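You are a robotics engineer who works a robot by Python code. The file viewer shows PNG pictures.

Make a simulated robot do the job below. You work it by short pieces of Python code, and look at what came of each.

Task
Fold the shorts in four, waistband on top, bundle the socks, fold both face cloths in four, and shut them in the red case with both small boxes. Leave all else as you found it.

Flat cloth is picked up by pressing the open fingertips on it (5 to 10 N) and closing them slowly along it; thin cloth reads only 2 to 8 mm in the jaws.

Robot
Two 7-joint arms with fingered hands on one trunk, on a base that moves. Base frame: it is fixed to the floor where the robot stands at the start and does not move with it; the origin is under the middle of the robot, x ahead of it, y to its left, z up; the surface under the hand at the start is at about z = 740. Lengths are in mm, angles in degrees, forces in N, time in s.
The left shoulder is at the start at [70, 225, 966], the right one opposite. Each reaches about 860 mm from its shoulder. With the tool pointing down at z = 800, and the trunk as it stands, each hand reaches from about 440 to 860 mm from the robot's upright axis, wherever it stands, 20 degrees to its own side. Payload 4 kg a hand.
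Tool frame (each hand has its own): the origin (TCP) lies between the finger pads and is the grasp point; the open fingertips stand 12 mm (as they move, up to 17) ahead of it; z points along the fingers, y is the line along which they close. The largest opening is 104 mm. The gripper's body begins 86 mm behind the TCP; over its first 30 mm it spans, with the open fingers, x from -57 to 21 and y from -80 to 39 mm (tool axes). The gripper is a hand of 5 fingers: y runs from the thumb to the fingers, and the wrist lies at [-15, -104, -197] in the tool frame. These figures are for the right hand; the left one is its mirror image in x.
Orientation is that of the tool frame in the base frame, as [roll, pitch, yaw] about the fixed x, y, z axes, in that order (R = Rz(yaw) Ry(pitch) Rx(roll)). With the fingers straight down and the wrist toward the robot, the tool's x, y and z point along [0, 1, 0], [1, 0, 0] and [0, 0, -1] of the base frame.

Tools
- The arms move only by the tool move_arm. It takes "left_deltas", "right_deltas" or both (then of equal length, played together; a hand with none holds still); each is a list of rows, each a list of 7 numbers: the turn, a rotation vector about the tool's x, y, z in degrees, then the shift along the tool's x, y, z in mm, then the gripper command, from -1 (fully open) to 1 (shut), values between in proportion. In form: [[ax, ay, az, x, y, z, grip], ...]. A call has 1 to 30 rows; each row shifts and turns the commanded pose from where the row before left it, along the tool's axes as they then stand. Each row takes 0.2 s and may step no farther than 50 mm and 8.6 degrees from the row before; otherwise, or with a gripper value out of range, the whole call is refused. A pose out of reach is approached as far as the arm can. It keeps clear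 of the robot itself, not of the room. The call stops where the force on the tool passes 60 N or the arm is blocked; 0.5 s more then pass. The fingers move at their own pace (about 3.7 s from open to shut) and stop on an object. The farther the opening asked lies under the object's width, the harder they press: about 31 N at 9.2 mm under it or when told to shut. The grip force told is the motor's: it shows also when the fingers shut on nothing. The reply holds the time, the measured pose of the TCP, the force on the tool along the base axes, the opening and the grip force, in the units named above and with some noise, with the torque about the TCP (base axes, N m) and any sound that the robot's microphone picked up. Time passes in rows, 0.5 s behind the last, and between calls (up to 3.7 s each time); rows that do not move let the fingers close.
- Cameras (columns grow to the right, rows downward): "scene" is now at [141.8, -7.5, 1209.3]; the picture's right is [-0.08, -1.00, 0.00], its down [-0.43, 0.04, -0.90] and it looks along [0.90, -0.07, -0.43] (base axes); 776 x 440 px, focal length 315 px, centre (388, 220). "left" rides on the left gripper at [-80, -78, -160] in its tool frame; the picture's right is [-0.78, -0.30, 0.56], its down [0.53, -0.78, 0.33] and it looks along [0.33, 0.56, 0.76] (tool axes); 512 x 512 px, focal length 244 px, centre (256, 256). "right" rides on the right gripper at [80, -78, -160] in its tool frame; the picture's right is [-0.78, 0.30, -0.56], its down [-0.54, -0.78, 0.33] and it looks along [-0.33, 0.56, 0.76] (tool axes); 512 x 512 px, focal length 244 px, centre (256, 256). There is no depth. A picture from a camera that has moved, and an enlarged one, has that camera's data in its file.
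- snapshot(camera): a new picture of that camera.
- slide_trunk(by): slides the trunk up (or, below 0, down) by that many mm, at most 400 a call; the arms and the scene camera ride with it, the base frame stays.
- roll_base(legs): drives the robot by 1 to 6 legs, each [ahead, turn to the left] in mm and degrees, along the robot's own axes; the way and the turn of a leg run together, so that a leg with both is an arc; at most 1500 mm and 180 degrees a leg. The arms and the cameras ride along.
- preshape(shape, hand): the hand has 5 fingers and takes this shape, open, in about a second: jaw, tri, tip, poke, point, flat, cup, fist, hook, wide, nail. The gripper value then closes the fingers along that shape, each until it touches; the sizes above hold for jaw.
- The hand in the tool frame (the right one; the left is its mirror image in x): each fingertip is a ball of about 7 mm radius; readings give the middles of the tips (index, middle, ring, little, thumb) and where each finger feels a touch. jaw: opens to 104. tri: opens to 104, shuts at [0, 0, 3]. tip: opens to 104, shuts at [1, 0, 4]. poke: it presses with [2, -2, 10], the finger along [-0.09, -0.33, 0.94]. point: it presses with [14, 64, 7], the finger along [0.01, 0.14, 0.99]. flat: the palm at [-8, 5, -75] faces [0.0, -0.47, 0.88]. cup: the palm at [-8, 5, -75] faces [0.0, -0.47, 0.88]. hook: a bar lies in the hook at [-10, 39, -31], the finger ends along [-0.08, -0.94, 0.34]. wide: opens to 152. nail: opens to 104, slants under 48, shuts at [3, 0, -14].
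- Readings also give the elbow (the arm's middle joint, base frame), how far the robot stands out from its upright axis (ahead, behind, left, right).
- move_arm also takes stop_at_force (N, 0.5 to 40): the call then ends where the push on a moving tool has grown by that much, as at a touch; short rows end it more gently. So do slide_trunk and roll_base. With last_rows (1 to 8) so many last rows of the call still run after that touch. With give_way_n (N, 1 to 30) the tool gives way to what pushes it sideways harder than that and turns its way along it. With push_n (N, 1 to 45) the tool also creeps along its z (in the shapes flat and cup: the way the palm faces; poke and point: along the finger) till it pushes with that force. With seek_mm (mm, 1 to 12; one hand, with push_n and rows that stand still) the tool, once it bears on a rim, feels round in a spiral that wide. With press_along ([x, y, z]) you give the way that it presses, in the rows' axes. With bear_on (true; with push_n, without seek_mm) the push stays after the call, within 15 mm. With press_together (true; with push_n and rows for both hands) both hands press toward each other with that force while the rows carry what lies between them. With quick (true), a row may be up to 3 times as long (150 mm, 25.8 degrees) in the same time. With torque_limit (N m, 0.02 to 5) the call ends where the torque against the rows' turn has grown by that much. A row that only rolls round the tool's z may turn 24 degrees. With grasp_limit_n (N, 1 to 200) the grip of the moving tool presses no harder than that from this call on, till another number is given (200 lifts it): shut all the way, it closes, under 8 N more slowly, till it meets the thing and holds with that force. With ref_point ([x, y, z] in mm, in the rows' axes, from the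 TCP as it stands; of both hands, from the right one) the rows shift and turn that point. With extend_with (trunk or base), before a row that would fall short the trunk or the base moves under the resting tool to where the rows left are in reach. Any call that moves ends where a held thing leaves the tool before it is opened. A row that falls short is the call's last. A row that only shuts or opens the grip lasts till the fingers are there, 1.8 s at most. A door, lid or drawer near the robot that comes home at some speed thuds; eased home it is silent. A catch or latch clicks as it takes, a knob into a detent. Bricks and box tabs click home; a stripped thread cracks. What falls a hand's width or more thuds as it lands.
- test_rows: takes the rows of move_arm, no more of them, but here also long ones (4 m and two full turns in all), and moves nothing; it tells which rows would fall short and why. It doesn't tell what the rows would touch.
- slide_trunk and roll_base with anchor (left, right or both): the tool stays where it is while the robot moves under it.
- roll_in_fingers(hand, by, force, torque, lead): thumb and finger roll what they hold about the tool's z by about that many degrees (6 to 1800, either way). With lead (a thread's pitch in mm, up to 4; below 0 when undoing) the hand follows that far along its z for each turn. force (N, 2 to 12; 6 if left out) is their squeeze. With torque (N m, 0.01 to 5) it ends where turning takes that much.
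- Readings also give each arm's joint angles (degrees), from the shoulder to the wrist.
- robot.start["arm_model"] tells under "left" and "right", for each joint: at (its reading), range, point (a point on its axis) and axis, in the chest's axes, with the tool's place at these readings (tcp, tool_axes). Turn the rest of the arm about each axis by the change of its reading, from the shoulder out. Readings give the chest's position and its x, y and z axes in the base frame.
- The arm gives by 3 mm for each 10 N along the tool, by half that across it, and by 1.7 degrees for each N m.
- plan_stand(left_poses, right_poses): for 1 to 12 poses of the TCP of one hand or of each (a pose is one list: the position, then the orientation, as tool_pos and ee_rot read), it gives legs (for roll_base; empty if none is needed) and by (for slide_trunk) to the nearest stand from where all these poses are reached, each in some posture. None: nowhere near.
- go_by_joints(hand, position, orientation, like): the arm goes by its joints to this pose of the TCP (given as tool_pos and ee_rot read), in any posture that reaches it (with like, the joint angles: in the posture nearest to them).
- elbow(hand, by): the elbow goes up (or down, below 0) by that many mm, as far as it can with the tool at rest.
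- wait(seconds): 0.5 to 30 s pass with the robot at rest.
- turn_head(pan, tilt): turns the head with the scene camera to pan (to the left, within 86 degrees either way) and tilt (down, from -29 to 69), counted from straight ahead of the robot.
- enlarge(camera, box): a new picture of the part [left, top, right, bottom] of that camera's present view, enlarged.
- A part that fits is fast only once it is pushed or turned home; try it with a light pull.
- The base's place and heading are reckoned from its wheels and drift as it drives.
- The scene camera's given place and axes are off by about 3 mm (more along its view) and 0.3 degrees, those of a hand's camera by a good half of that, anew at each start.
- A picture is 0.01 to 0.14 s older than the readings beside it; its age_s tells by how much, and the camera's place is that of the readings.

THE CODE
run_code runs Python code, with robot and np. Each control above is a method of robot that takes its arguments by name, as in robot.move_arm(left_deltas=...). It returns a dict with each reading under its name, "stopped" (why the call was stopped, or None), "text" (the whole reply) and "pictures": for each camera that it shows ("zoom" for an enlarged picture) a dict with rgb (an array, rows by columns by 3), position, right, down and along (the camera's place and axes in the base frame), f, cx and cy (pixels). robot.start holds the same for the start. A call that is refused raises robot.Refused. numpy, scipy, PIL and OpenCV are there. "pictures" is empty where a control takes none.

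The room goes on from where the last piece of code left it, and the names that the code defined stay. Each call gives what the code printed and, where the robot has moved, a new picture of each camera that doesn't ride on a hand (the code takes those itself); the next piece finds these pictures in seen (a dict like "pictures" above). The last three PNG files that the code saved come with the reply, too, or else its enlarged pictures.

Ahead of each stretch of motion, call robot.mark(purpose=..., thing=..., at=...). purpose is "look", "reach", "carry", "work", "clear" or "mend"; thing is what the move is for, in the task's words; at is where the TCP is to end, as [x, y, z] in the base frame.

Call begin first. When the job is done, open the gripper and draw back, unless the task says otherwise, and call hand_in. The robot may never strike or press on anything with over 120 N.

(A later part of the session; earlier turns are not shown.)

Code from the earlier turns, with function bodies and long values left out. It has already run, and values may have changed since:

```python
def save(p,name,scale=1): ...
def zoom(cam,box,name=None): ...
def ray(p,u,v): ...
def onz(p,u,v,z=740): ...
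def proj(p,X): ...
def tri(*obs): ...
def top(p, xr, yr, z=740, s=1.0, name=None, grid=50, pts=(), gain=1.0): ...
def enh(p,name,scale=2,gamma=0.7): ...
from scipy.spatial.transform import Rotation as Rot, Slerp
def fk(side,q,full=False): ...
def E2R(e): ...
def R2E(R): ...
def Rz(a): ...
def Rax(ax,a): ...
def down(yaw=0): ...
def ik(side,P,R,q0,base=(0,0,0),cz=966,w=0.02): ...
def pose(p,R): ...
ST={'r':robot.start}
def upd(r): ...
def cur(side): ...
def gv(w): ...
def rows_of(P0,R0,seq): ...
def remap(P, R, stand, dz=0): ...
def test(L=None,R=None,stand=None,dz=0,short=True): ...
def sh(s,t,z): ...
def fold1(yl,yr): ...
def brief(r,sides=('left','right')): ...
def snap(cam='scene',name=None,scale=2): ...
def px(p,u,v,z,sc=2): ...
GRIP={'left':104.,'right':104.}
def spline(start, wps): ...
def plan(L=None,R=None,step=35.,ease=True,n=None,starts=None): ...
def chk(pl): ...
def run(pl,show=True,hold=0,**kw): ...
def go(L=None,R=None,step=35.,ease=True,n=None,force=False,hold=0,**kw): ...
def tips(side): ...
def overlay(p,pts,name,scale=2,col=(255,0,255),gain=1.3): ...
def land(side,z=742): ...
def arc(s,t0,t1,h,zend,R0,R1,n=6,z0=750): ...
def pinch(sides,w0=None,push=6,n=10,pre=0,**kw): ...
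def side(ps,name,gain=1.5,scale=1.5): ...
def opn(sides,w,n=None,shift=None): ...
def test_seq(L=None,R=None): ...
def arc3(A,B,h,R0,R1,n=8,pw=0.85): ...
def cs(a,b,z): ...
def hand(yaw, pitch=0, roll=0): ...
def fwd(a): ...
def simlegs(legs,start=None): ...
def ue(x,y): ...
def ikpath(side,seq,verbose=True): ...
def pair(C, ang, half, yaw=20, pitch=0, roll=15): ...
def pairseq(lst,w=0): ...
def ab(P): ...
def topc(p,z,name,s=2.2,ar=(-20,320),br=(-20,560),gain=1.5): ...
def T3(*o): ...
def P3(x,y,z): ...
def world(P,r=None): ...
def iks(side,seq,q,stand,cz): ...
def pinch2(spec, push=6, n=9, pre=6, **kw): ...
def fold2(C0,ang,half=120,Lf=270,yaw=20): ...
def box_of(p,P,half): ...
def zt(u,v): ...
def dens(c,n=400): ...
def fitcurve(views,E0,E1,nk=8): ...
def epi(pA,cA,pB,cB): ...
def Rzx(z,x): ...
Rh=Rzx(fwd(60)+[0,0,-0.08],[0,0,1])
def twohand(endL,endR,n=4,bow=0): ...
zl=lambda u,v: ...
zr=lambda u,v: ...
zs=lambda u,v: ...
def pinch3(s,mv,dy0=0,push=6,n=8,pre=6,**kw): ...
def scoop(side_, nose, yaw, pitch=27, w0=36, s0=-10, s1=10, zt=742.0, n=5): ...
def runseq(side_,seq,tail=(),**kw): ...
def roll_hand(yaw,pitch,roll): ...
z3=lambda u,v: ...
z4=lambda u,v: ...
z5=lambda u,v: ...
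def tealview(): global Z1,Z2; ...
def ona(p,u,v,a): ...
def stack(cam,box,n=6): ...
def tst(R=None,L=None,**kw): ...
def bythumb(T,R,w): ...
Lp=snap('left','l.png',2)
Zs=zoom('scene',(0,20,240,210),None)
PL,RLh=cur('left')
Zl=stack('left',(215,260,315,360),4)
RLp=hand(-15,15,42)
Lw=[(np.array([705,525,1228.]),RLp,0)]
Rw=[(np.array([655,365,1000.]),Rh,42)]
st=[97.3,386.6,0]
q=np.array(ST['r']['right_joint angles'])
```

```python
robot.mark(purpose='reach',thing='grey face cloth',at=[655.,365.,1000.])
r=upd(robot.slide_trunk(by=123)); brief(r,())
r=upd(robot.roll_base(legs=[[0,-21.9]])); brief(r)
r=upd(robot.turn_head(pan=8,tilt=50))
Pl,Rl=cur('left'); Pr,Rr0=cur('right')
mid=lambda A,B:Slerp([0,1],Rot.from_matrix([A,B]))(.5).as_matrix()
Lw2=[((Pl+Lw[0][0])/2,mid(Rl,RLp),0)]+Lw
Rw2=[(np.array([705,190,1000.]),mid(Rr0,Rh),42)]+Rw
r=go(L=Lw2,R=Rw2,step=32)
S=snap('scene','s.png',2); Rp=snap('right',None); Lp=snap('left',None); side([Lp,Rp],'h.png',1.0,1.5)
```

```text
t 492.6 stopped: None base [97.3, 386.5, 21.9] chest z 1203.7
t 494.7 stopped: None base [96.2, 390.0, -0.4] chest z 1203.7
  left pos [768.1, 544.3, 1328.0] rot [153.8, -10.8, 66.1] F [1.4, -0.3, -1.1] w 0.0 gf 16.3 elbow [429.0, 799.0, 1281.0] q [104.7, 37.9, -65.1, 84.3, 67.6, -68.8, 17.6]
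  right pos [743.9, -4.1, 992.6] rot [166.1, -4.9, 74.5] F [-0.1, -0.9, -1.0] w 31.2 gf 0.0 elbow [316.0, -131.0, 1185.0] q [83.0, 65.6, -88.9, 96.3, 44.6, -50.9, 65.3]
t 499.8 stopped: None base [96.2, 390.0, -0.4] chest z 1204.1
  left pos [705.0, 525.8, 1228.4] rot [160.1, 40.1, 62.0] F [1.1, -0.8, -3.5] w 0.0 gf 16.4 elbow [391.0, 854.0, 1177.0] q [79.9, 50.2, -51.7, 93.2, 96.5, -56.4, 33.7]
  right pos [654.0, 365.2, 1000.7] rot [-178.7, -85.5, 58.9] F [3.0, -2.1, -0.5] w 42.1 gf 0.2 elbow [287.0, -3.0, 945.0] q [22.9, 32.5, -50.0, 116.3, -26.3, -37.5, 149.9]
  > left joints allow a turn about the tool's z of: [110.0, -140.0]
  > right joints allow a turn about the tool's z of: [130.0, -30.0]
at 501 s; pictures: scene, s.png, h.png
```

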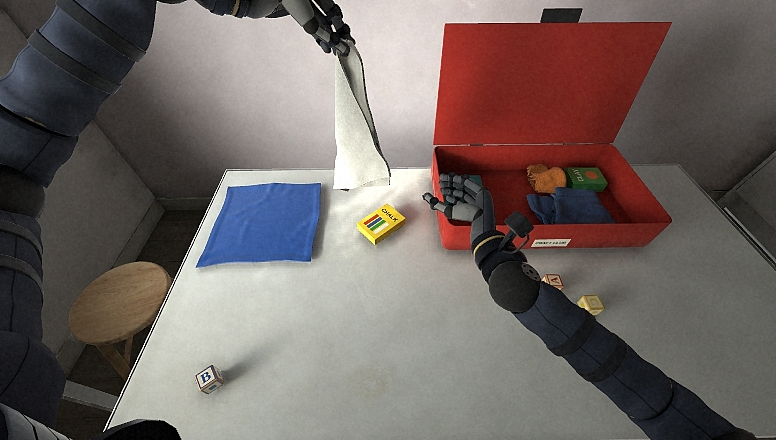

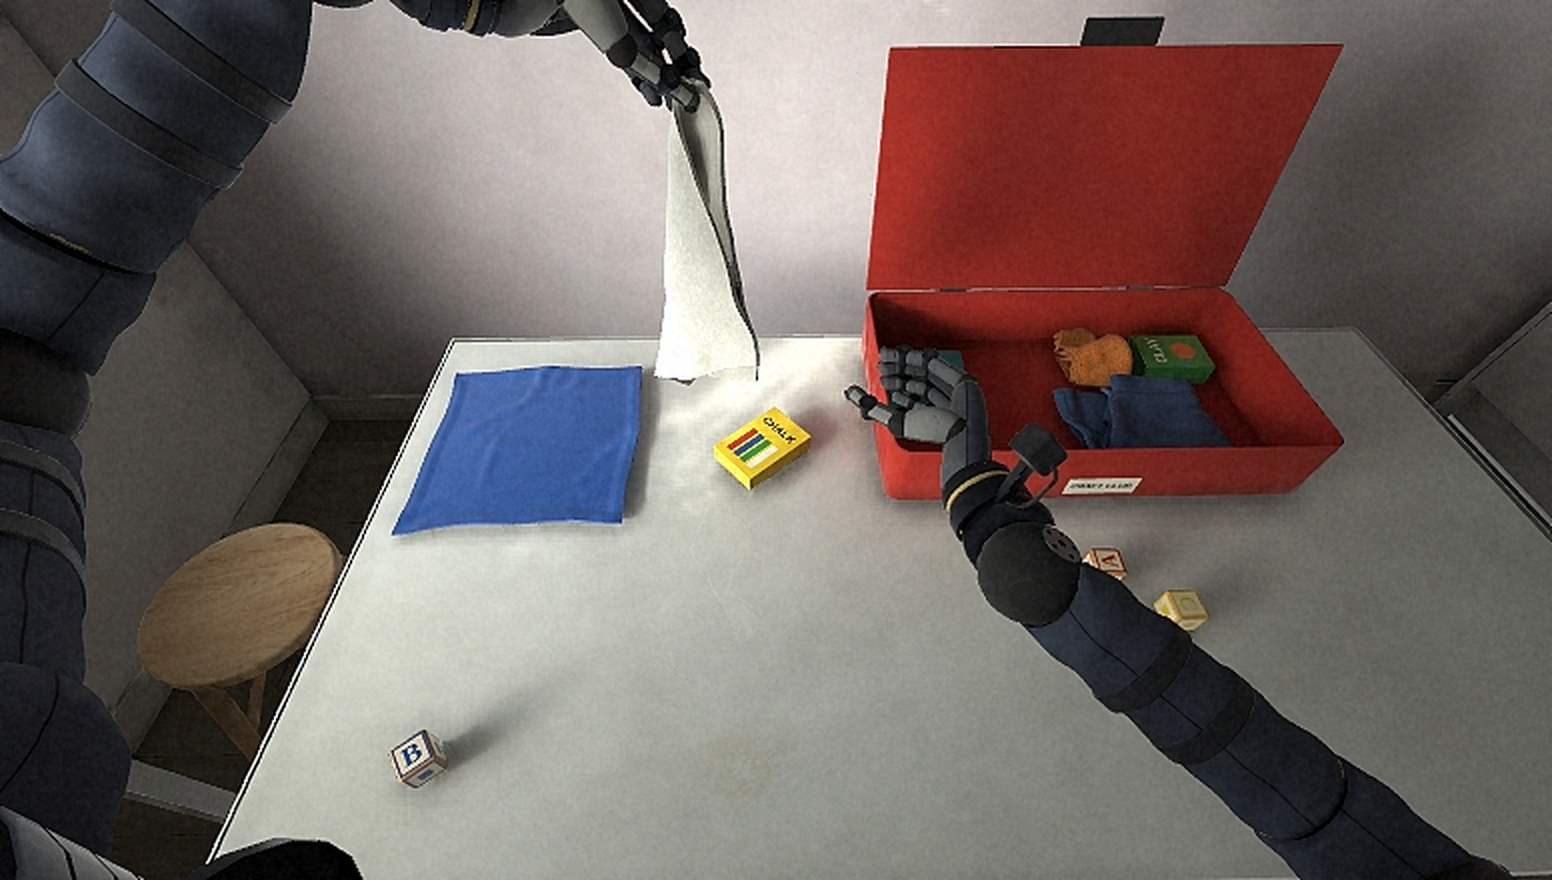

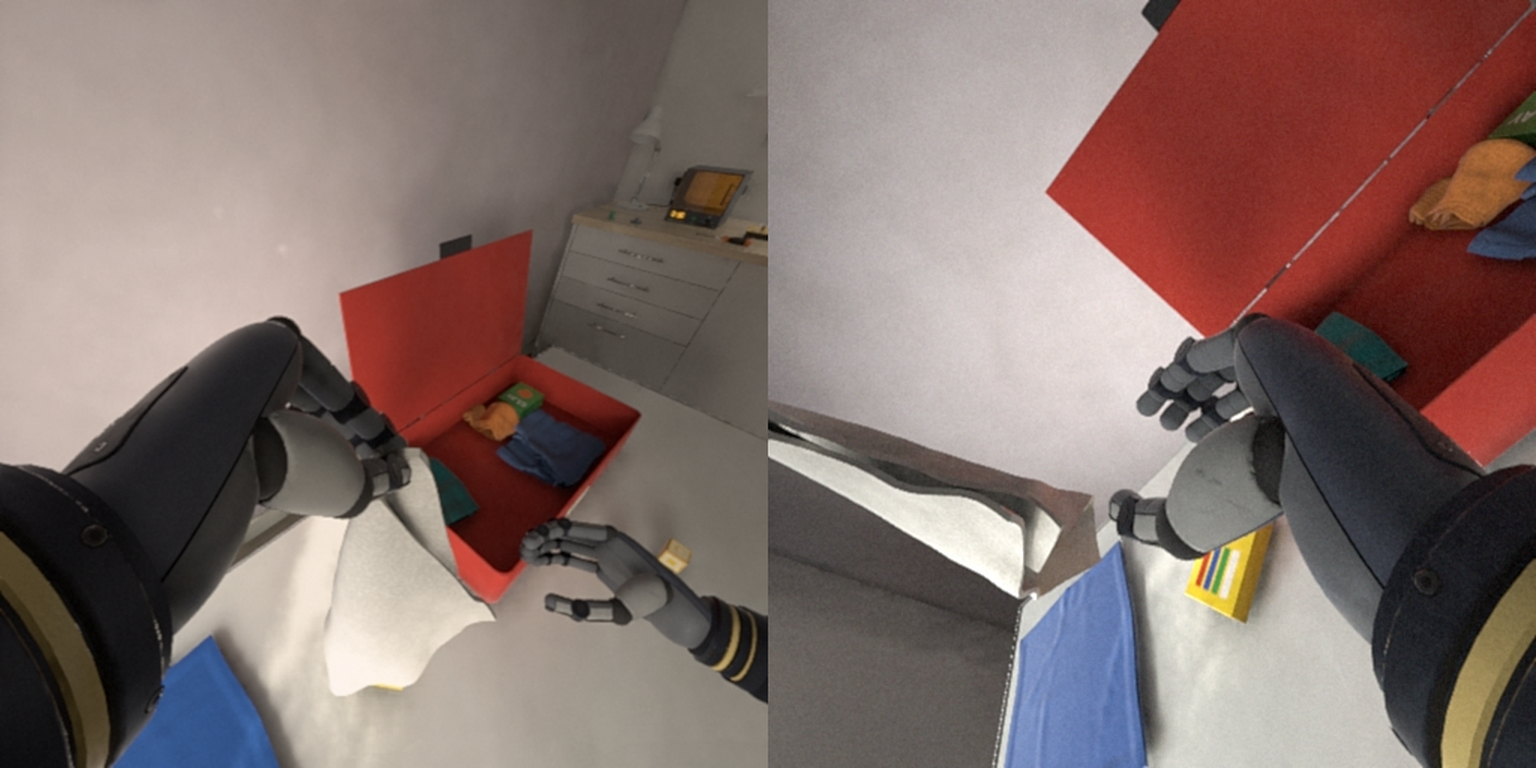

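```python
G1=stack('scene',(300,30,420,210),3); enh(G1,'z1.png',2.0,1.0)
G3=stack('right',(90,280,250,440),3); enh(G3,'z3.png',2.0,0.8)
G2=stack('left',(200,300,370,470),3); enh(G2,'z2.png',2.0,1.0)
```

```text
at 505 s; pictures: z1.png, z3.png, z2.png
```

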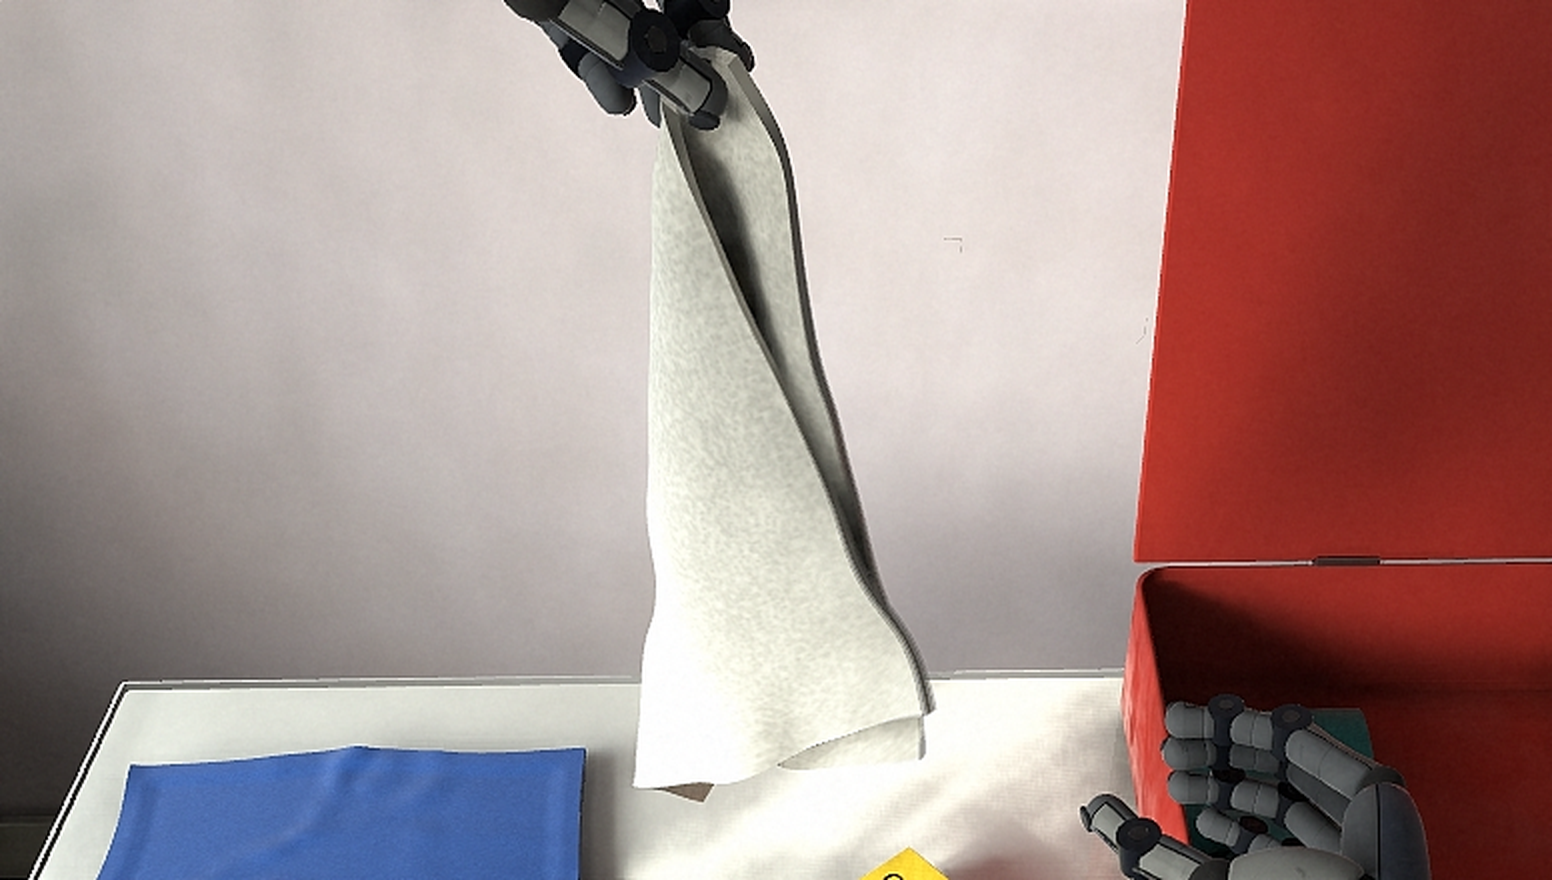

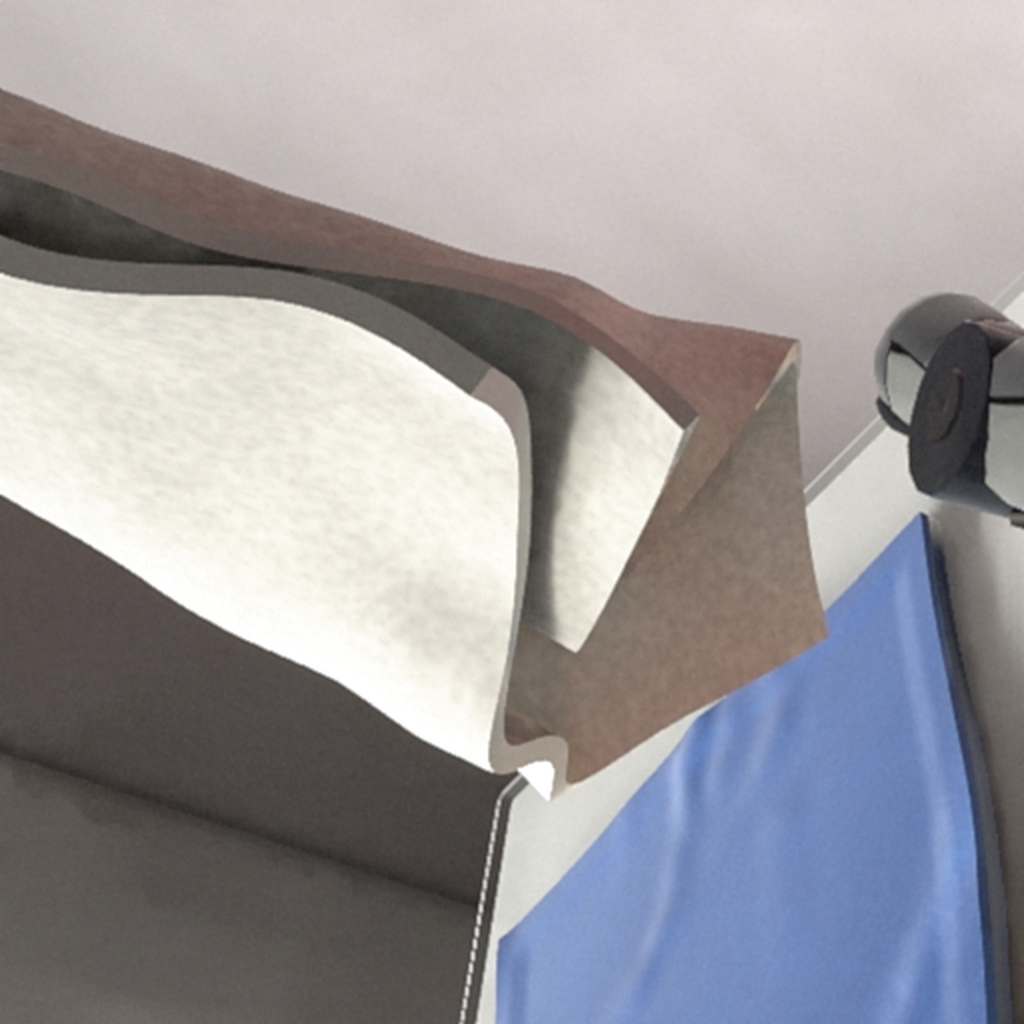

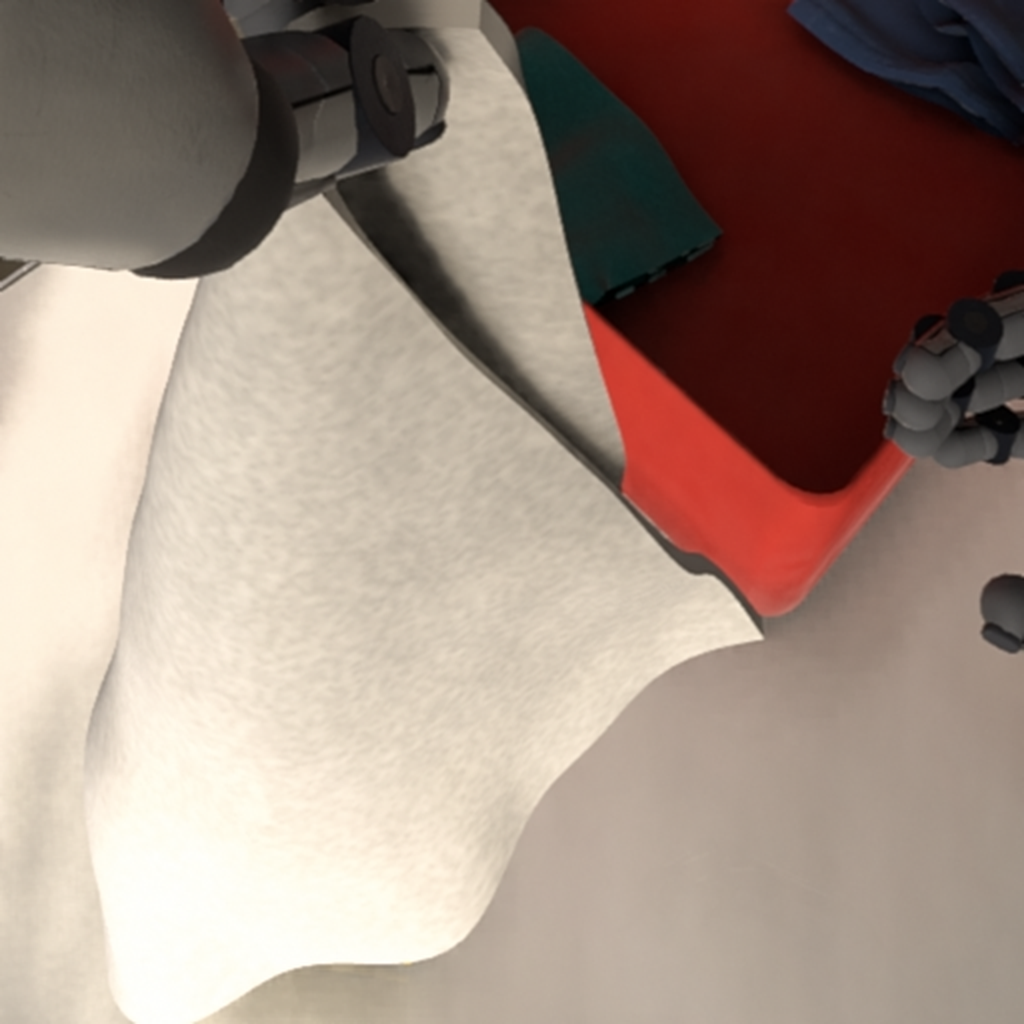

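```python
T=lambda *o:tri(*[(p,u/2,v/2) for p,u,v in o])
NC=T((G1,930,712),(G3,483,380),(G2,763,632)); FC=T((G1,922,757),(G3,690,425)); FF=T((G1,780,767),(G3,578,650)); DC=T((G1,706,800),(G3,826,636))
print('near',NC,'far',FC,'far fold',FF,'diag',DC)
def curve3(pa,ca,pb,cb):
    # points of curve ca (in pa) matched to the polyline cb (in pb)
    cb=np.array(cb,float); d=np.vstack([np.linspace(cb[i],cb[i+1],40) for i in range(len(cb)-1)]); out=[]
    for u,v in ca:
        rs=[T((pa,u,v),(pb,x,y)) for x,y in d]; k=int(np.argmin([sum(e) for X,e in rs])); out.append((rs[k][0],sum(rs[k][1])))
    return out
print('far edge B')
for X,e in curve3(G3,[(620,362),(540,305),(440,283),(330,266),(200,232)],G1,[(922,757),(922,720),(915,665),(880,595),(852,490),(818,370),(795,220)]): print(X,e)
print('near edge A')
for X,e in curve3(G3,[(420,335),(330,290),(220,280),(100,276)],G1,[(930,712),(915,660),(880,600),(850,550),(815,460),(760,335)]): print(X,e)
print('near lower edge')
for X,e in curve3(G3,[(518,410),(525,480),(520,580),(505,680),(500,760)],G1,[(930,712),(880,722),(820,745),(778,765),(730,782),(690,782),(640,786)]): print(X,e)
```

```text
near (array([ 654.2,  447.2, 1024.6]), [4.3, 2.7, 1.8]) far (array([666.3, 452.5, 988.9]), [3.7, 3.7]) far fold (array([668.4, 512.3, 970.2]), [1.1, 1.1]) diag (array([732. , 567.3, 879. ]), [0.4, 0.4])
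far edge B
[ 677.4  456.1 1003. ] 0.0
[ 682.5  458.6 1017.2] 0.0
[ 682.9  464.6 1031.2] 0.0
[ 680.9  469.6 1046. ] 0.2
[ 679.7  473.8 1063.8] 0.2
near edge A
[ 665.9  456.4 1033.9] 0.2
[ 674.7  466.7 1045.3] 0.0
[ 672.4  471.9 1058.6] 0.2
[ 668.7  476.7 1072.1] 0.0
near lower edge
[ 655.1  449.  1019.3] 1.6
[ 658.7  465.  1009.1] 0.0
[659.3 487.  996. ] 0.0
[655.6 505.5 985.8] 0.0
[654.9 524.6 974.4] 0.2
at 505 s; pictures: none, as the robot has not moved
```

```python
Rh2=Rzx(np.array([0.12,0.96,-0.22]),[0.12,0.2,1]); print(Rh2.round(2))
Gp=np.array([678,475,998.])      # pinch point on the cloth
wg=30
Gt=Gp+Rh2@np.array([0,wg/2-3.5,-3])
pre=Gt-Rh2[:,2]*48
print(Gt,pre)
Rw=[(pre,Rh2,wg)]
ikpath('right',Rw); print(tst(R=Rw+[(Gt,Rh2,wg)]))
robot.mark(purpose='reach',thing='grey face cloth',at=[float(x) for x in Gt])
r=go(R=Rw,step=25)
G1=stack('scene',(330,130,450,220),3); G3=stack('right',(130,260,290,420),3)
dest=[t+Rh2[:,2]*48 for t in tips('right')]
overlay(G1,dest,'z1.png',2,gain=1.0); overlay(G3,dest,'z3.png',2,gain=1.2)
```

```text
[[ 0.12  0.99  0.12]
 [ 0.21 -0.14  0.97]
 [ 0.97 -0.09 -0.22]]
[688.97112067 470.4445884  997.63566985] [ 683.16566008  424.00090372 1008.27901426]
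q [ 57.  37. -76. 103.  10. -22. 143.] err 0.0 0.0 elbow [ 397.  -22. 1060.] wrist [ 555.  245. 1047.]
every row is in reach
t 507.4 stopped: None base [96.2, 390.0, -0.4] chest z 1204.1
  right pos [684.2, 423.2, 1008.1] rot [-157.7, -76.4, 60.0] F [2.1, 0.7, -1.3] w 29.1 gf 0.1 elbow [391.0, -20.0, 1047.0] q [54.1, 36.4, -72.0, 103.2, 13.8, -22.2, 135.8]
  > right joints allow a turn about the tool's z of: [170.0, -360.0]
at 508 s; pictures: scene, z1.png, z3.png
```

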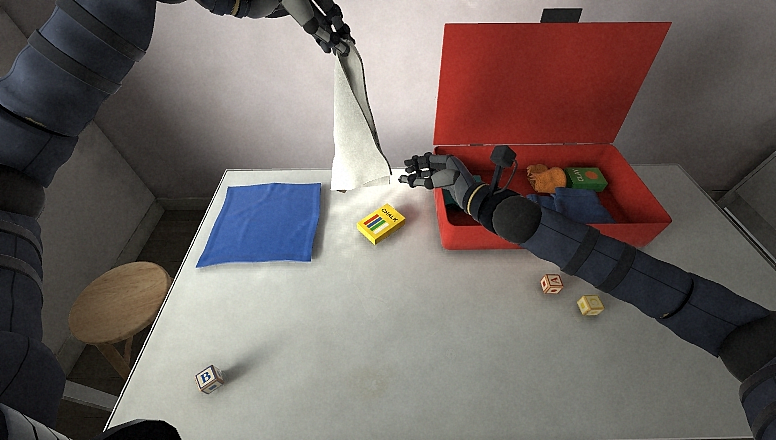

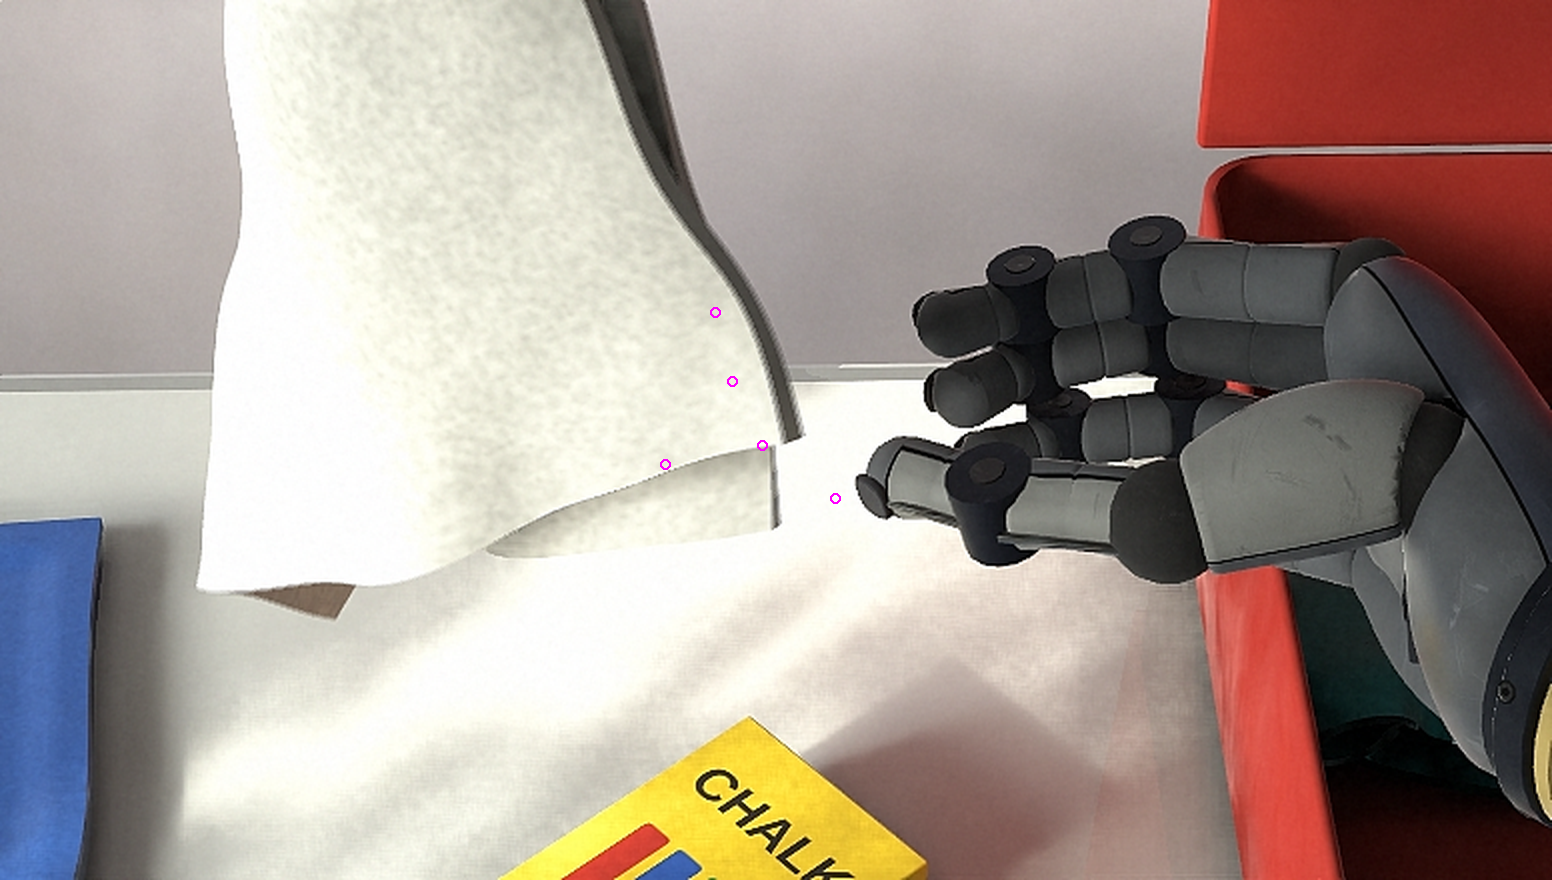

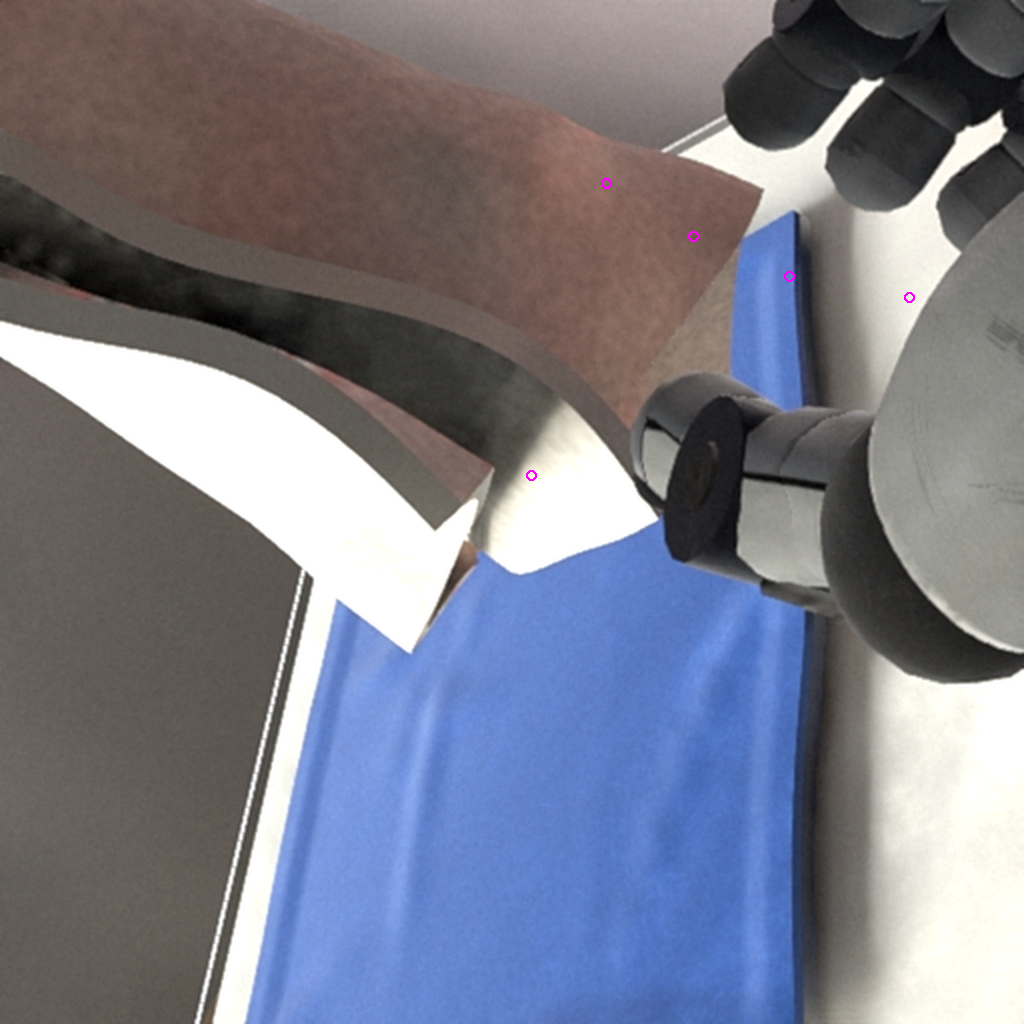

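```python
print('far',T((G1,776,526),(G3,660,517)),'near',T((G1,792,438),(G3,448,515)),'fold',T((G1,490,552),(G3,521,574)))
print('far edge B')
for X,e in curve3(G3,[(620,450),(570,390),(510,345),(400,305)],G1,[(777,526),(773,450),(770,380),(745,290),(705,220)]): print(X,e)
print('thumb',tips('right')[4].round(),'->',dest[4].round(),'index->',dest[0].round(),'mid',dest[1].round())
```

```text
far (array([661. , 452.9, 992.8]), [0.8, 0.8]) near (array([ 648.9,  448.5, 1027.4]), [1.0, 1.0]) fold (array([667.5, 512.4, 970.1]), [0.5, 0.5])
far edge B
[ 667.6  454.1 1001.6] 0.0
[ 672.4  455.2 1010.7] 0.2
[ 674.7  456.6 1020.6] 0.0
[ 674.4  459.9 1035.6] 0.2
thumb [ 662.  429. 1009.] -> [668. 476. 999.] index-> [ 713.  472. 1001.] mid [711. 468. 984.]
at 508 s; pictures: none, as the robot has not moved
```

```python
seq=[bythumb([659.5,436,1007],Rh2,30),bythumb([658,446,1005],Rh2,30),bythumb([658,456,1003],Rh2,30),bythumb([659.5,465,1001],Rh2,30),bythumb([661.5,472,999.5],Rh2,30),bythumb([662.5,475,999],Rh2,30)]
robot.mark(purpose='reach',thing='grey face cloth',at=[float(x) for x in seq[-1][0]])
r=runseq('right',seq)
G1=stack('scene',(330,130,450,220),2); G3=stack('right',(130,260,290,420),2)
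enh(G1,'z1.png',2,1.0); enh(G3,'z3.png',2,0.8)
```

```text
t 509.1 stopped: None base [96.2, 390.0, -0.4] chest z 1203.6
  right pos [683.8, 469.7, 997.4] rot [-159.4, -75.9, 61.6] F [1.8, 0.2, -0.9] w 29.1 gf 0.0 elbow [406.0, 18.0, 1029.0] q [52.9, 28.8, -72.0, 99.7, 9.3, -25.9, 136.6]
  > right joints allow a turn about the tool's z of: [170.0, -360.0]
at 509 s; pictures: scene, z1.png, z3.png
```

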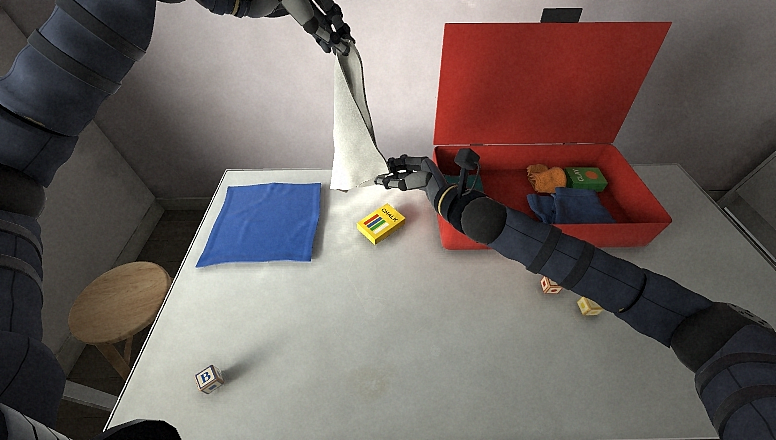

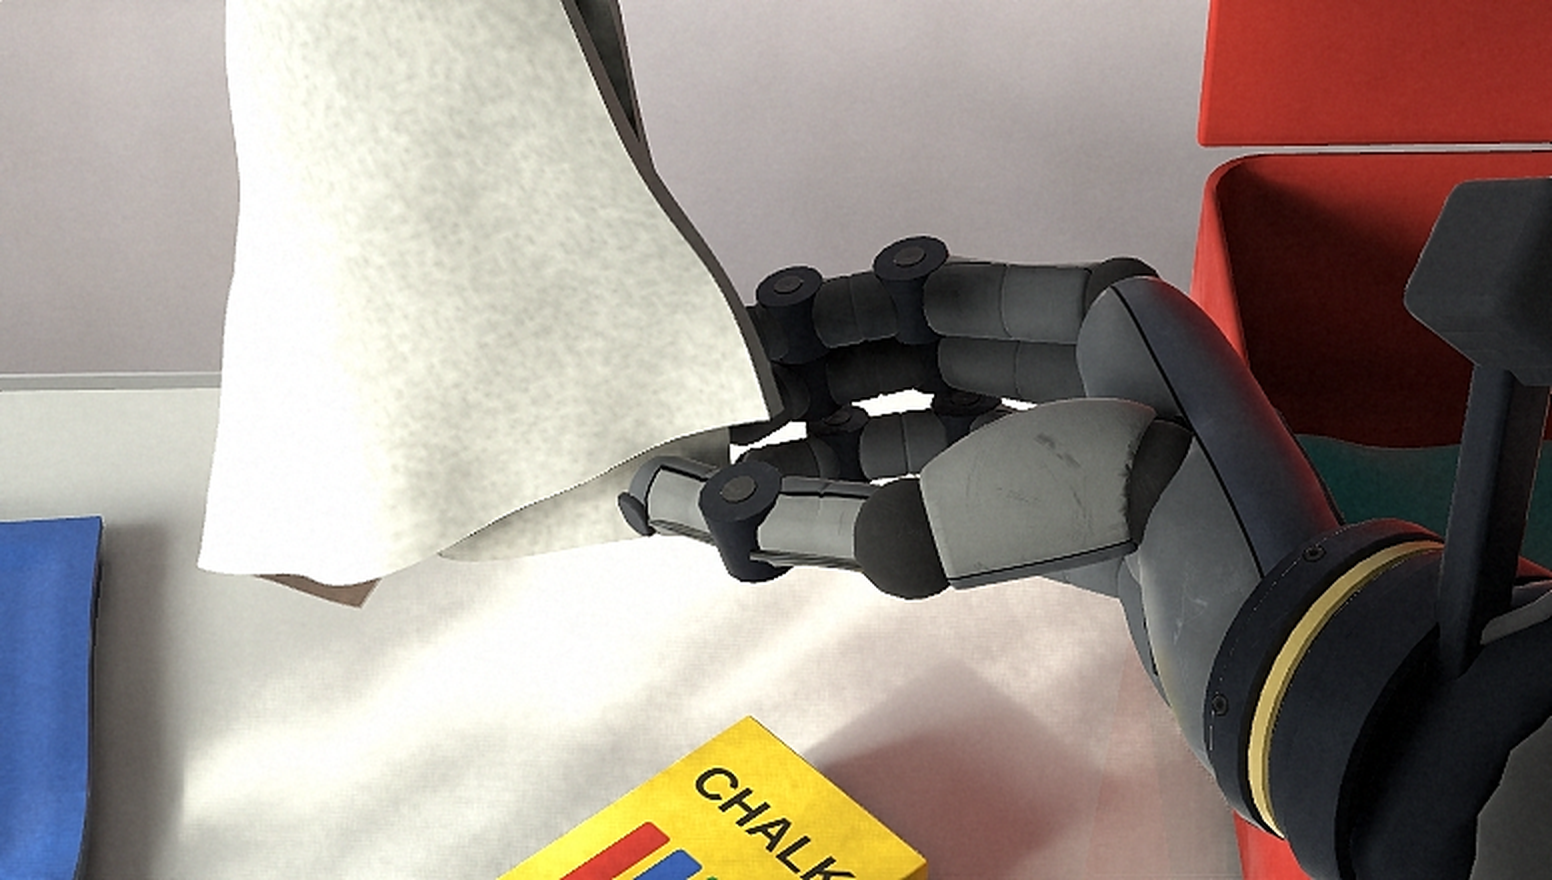

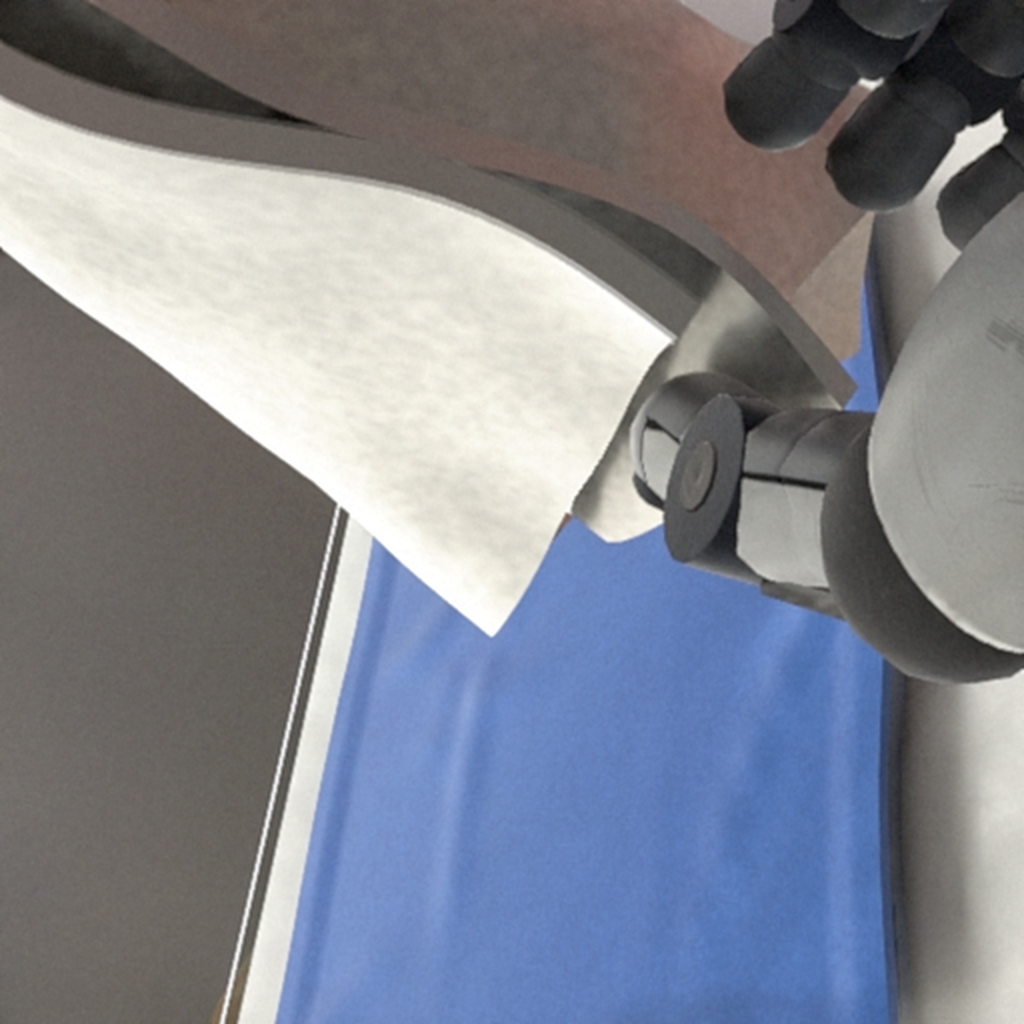

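```python
Pc,Rc=cur('right')
tl=lambda X:((np.array(X)-Pc)@Rc).round(1)
X,e=T((G1,776,418),(G3,688,322)); print('near corner',X,e,tl(X))
print('near lower edge')
for X,e in curve3(G3,[(655,365),(630,402),(600,460),(572,508)],G1,[(772,421),(725,427),(660,445),(600,478),(520,512),(440,552)]): print(X,e,tl(X))
print('far edge B')
for X,e in curve3(G3,[(850,395),(800,330),(740,265),(680,215)],G1,[(735,560),(733,500),(731,430),(728,350),(700,280)]): print(X,e,tl(X))
print(ST['r']['right_fingertips'])
```

```text
near corner [ 660.3  453.2 1022.4] [1.9, 1.9] [ 18.  -22.9 -24.5]
near lower edge
[ 658.6  460.2 1020.2] 2.2 [ 17.2 -25.4 -17.5]
[ 653.9  459.9 1023.4] 0.8 [ 19.7 -30.3 -19.1]
[ 655.8  479.  1010.7] 0.0 [ 11.6 -30.1   2.5]
[ 652.2  485.7 1007.9] 0.0 [ 10.  -34.4   9.2]
far edge B
[669.  462.4 989.3] 0.2 [-11.1 -12.8  -7. ]
[673.6 463.3 998.3] 0.0 [-1.7 -9.2 -7.6]
[ 677.3  464.1 1008.6] 0.0 [ 8.9 -6.6 -8.8]
[ 679.   464.6 1018.5] 0.0 [ 18.8  -5.8 -10.3]
[[6.2, 22.2, 4.5], [-10.5, 22.0, 4.2], [-27.6, 23.2, 1.3], [-41.8, 24.1, -12.4], [-0.1, -22.5, 2.8]]
at 509 s; pictures: none, as the robot has not moved
```

```python
rows=[[0,0,0,1.5,-1.5,3,gv(30)],[0,0,0,1,-2.5,2.5,gv(24)],[0,0,0,0,-1.5,0,gv(18)],[0,0,0,0,-1,0,gv(12)],[0,0,0,0,0,0,1],[0,0,0,0,0,0,1]]
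robot.mark(purpose='reach',thing='grey face cloth',at=[float(x) for x in Pc+Rc@np.array([2.5,-6.5,5.5])])
r=robot.move_arm(right_deltas=rows,grasp_limit_n=16); GRIP['right']=0; brief(r); print(r['right_fingertips'])
G1=stack('scene',(330,130,450,220),2); G3=stack('right',(150,240,310,400),2)
enh(G1,'z1.png',2,1.0); enh(G3,'z3.png',2,0.8)
```

```text
t 512.0 stopped: None base [96.2, 390.0, -0.4] chest z 1203.6
  left pos [705.4, 525.8, 1228.0] rot [160.2, 40.1, 62.2] F [1.2, -0.5, -3.4] w 0.0 gf 16.1 elbow [391.0, 854.0, 1177.0] q [80.0, 50.1, -51.7, 93.2, 96.5, -56.4, 33.7]
  right pos [678.0, 476.4, 999.0] rot [-158.9, -76.0, 61.1] F [2.4, 1.5, -1.3] w 7.0 gf 16.2 elbow [405.0, 22.0, 1025.0] q [52.3, 28.0, -71.6, 100.6, 8.7, -27.4, 136.6]
  > left_mean force: [1.2, -0.51, -3.57]
  > right_mean force: [2.41, 1.42, -1.32]
  > right joints allow a turn about the tool's z of: [170.0, -360.0]
[[5.6, 11.2, 3.8], [-11.2, 8.9, 2.7], [-27.4, 6.9, -0.2], [-42.2, 8.4, -11.6], [1.3, -3.5, 1.4]]
at 512 s; pictures: scene, z1.png, z3.png
```

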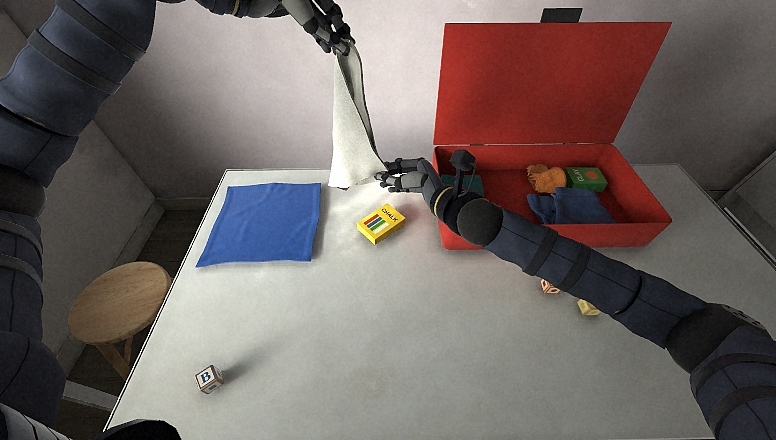

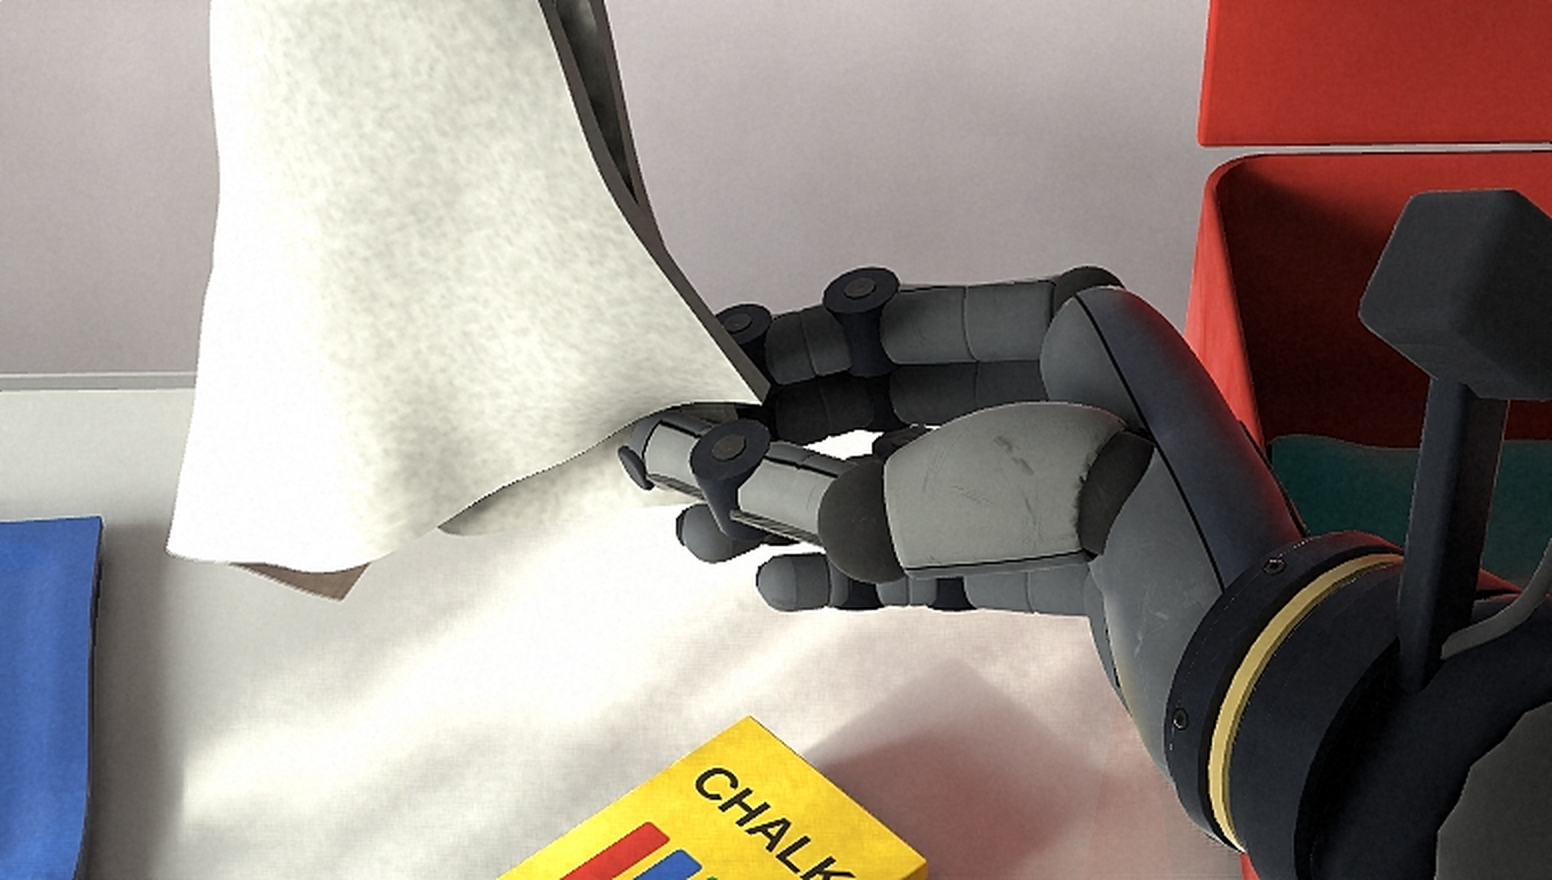

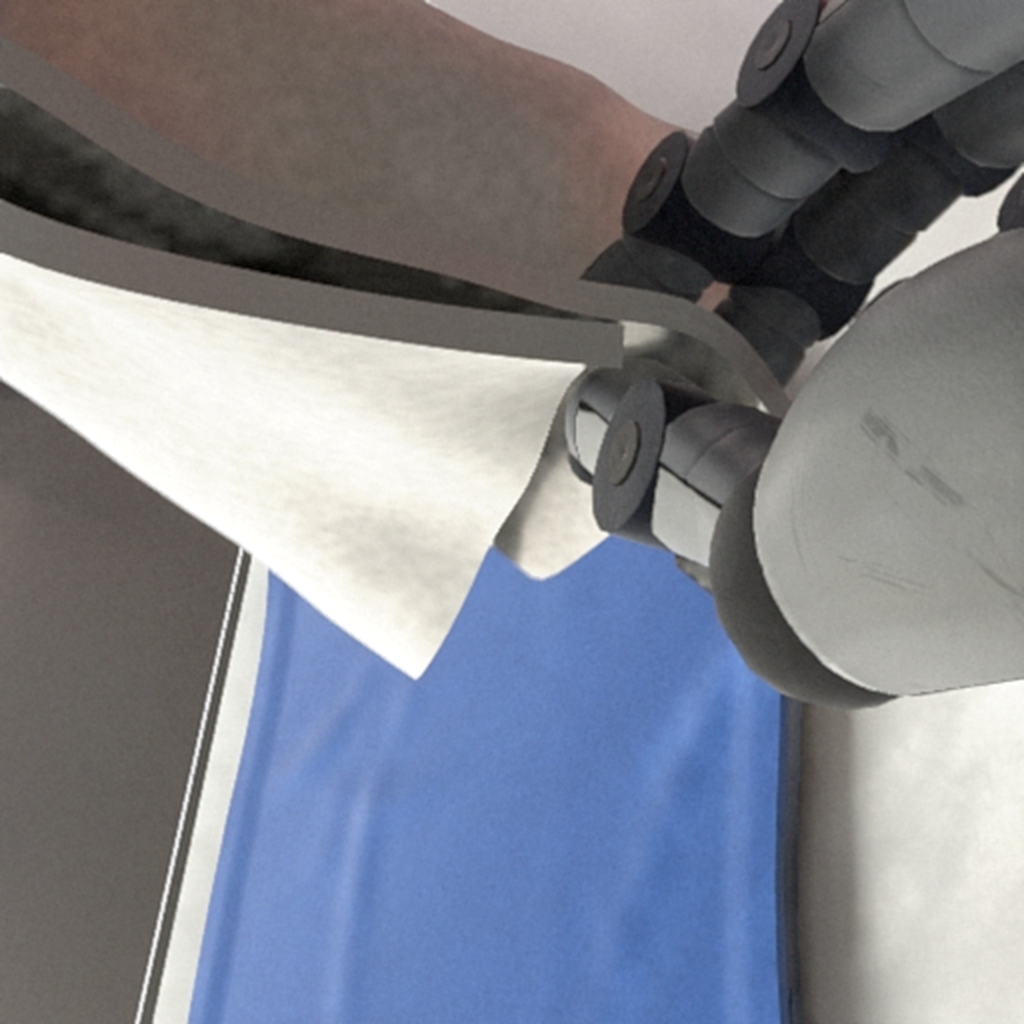

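```python
eL,eR=pair((605,395,1035),0,113,12,4,20)
Lw,Rw=twohand(eL,eR,n=4,bow=12)
for a,b in zip(Lw,Rw): print(a[0].round(),b[0].round(),round(np.linalg.norm(a[0]-b[0])))
ikpath('left',Lw); ikpath('right',Rw)
print(tst(L=Lw,R=Rw))
```

```text
[ 682.  536. 1201.] [ 658.  413. 1004.] 233
[ 657.  538. 1158.] [ 640.  358. 1014.] 231
[ 631.  529. 1101.] [ 622.  314. 1025.] 228
[ 605.  508. 1035.] [ 605.  282. 1035.] 226
q [ 80.  54. -54. 100.  92. -59.  39.] err 0.0 0.0 elbow [ 376.  870. 1179.] wrist [ 584.  693. 1326.]
q [ 78.  57. -57. 108.  85. -60.  44.] err 0.0 0.0 elbow [ 360.  881. 1175.] wrist [ 559.  679. 1302.]
q [ 75.  58. -61. 116.  75. -61.  52.] err 0.0 0.0 elbow [ 353.  885. 1164.] wrist [ 533.  651. 1261.]
q [ 70.  56. -66. 123.  61. -64.  62.] err 0.0 0.0 elbow [ 361.  876. 1143.] wrist [ 507.  609. 1209.]
q [ 67.  41. -84. 109.  25. -28. 125.] err 0.0 0.0 elbow [ 406.  -39. 1105.] wrist [ 542.  239. 1082.]
q [ 83.  49. -95. 115.  43. -31. 106.] err 0.0 0.0 elbow [ 392.  -74. 1173.] wrist [ 533.  199. 1130.]
q [  94.   54. -100.  119.   57.  -38.   87.] err 0.0 0.0 elbow [ 374.  -91. 1214.] wrist [ 522.  180. 1174.]
q [ 101.   55. -102.  122.   63.  -48.   74.] err 0.0 0.0 elbow [ 367.  -95. 1240.] wrist [ 508.  181. 1209.]
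every row is in reach
at 513 s; pictures: scene
```

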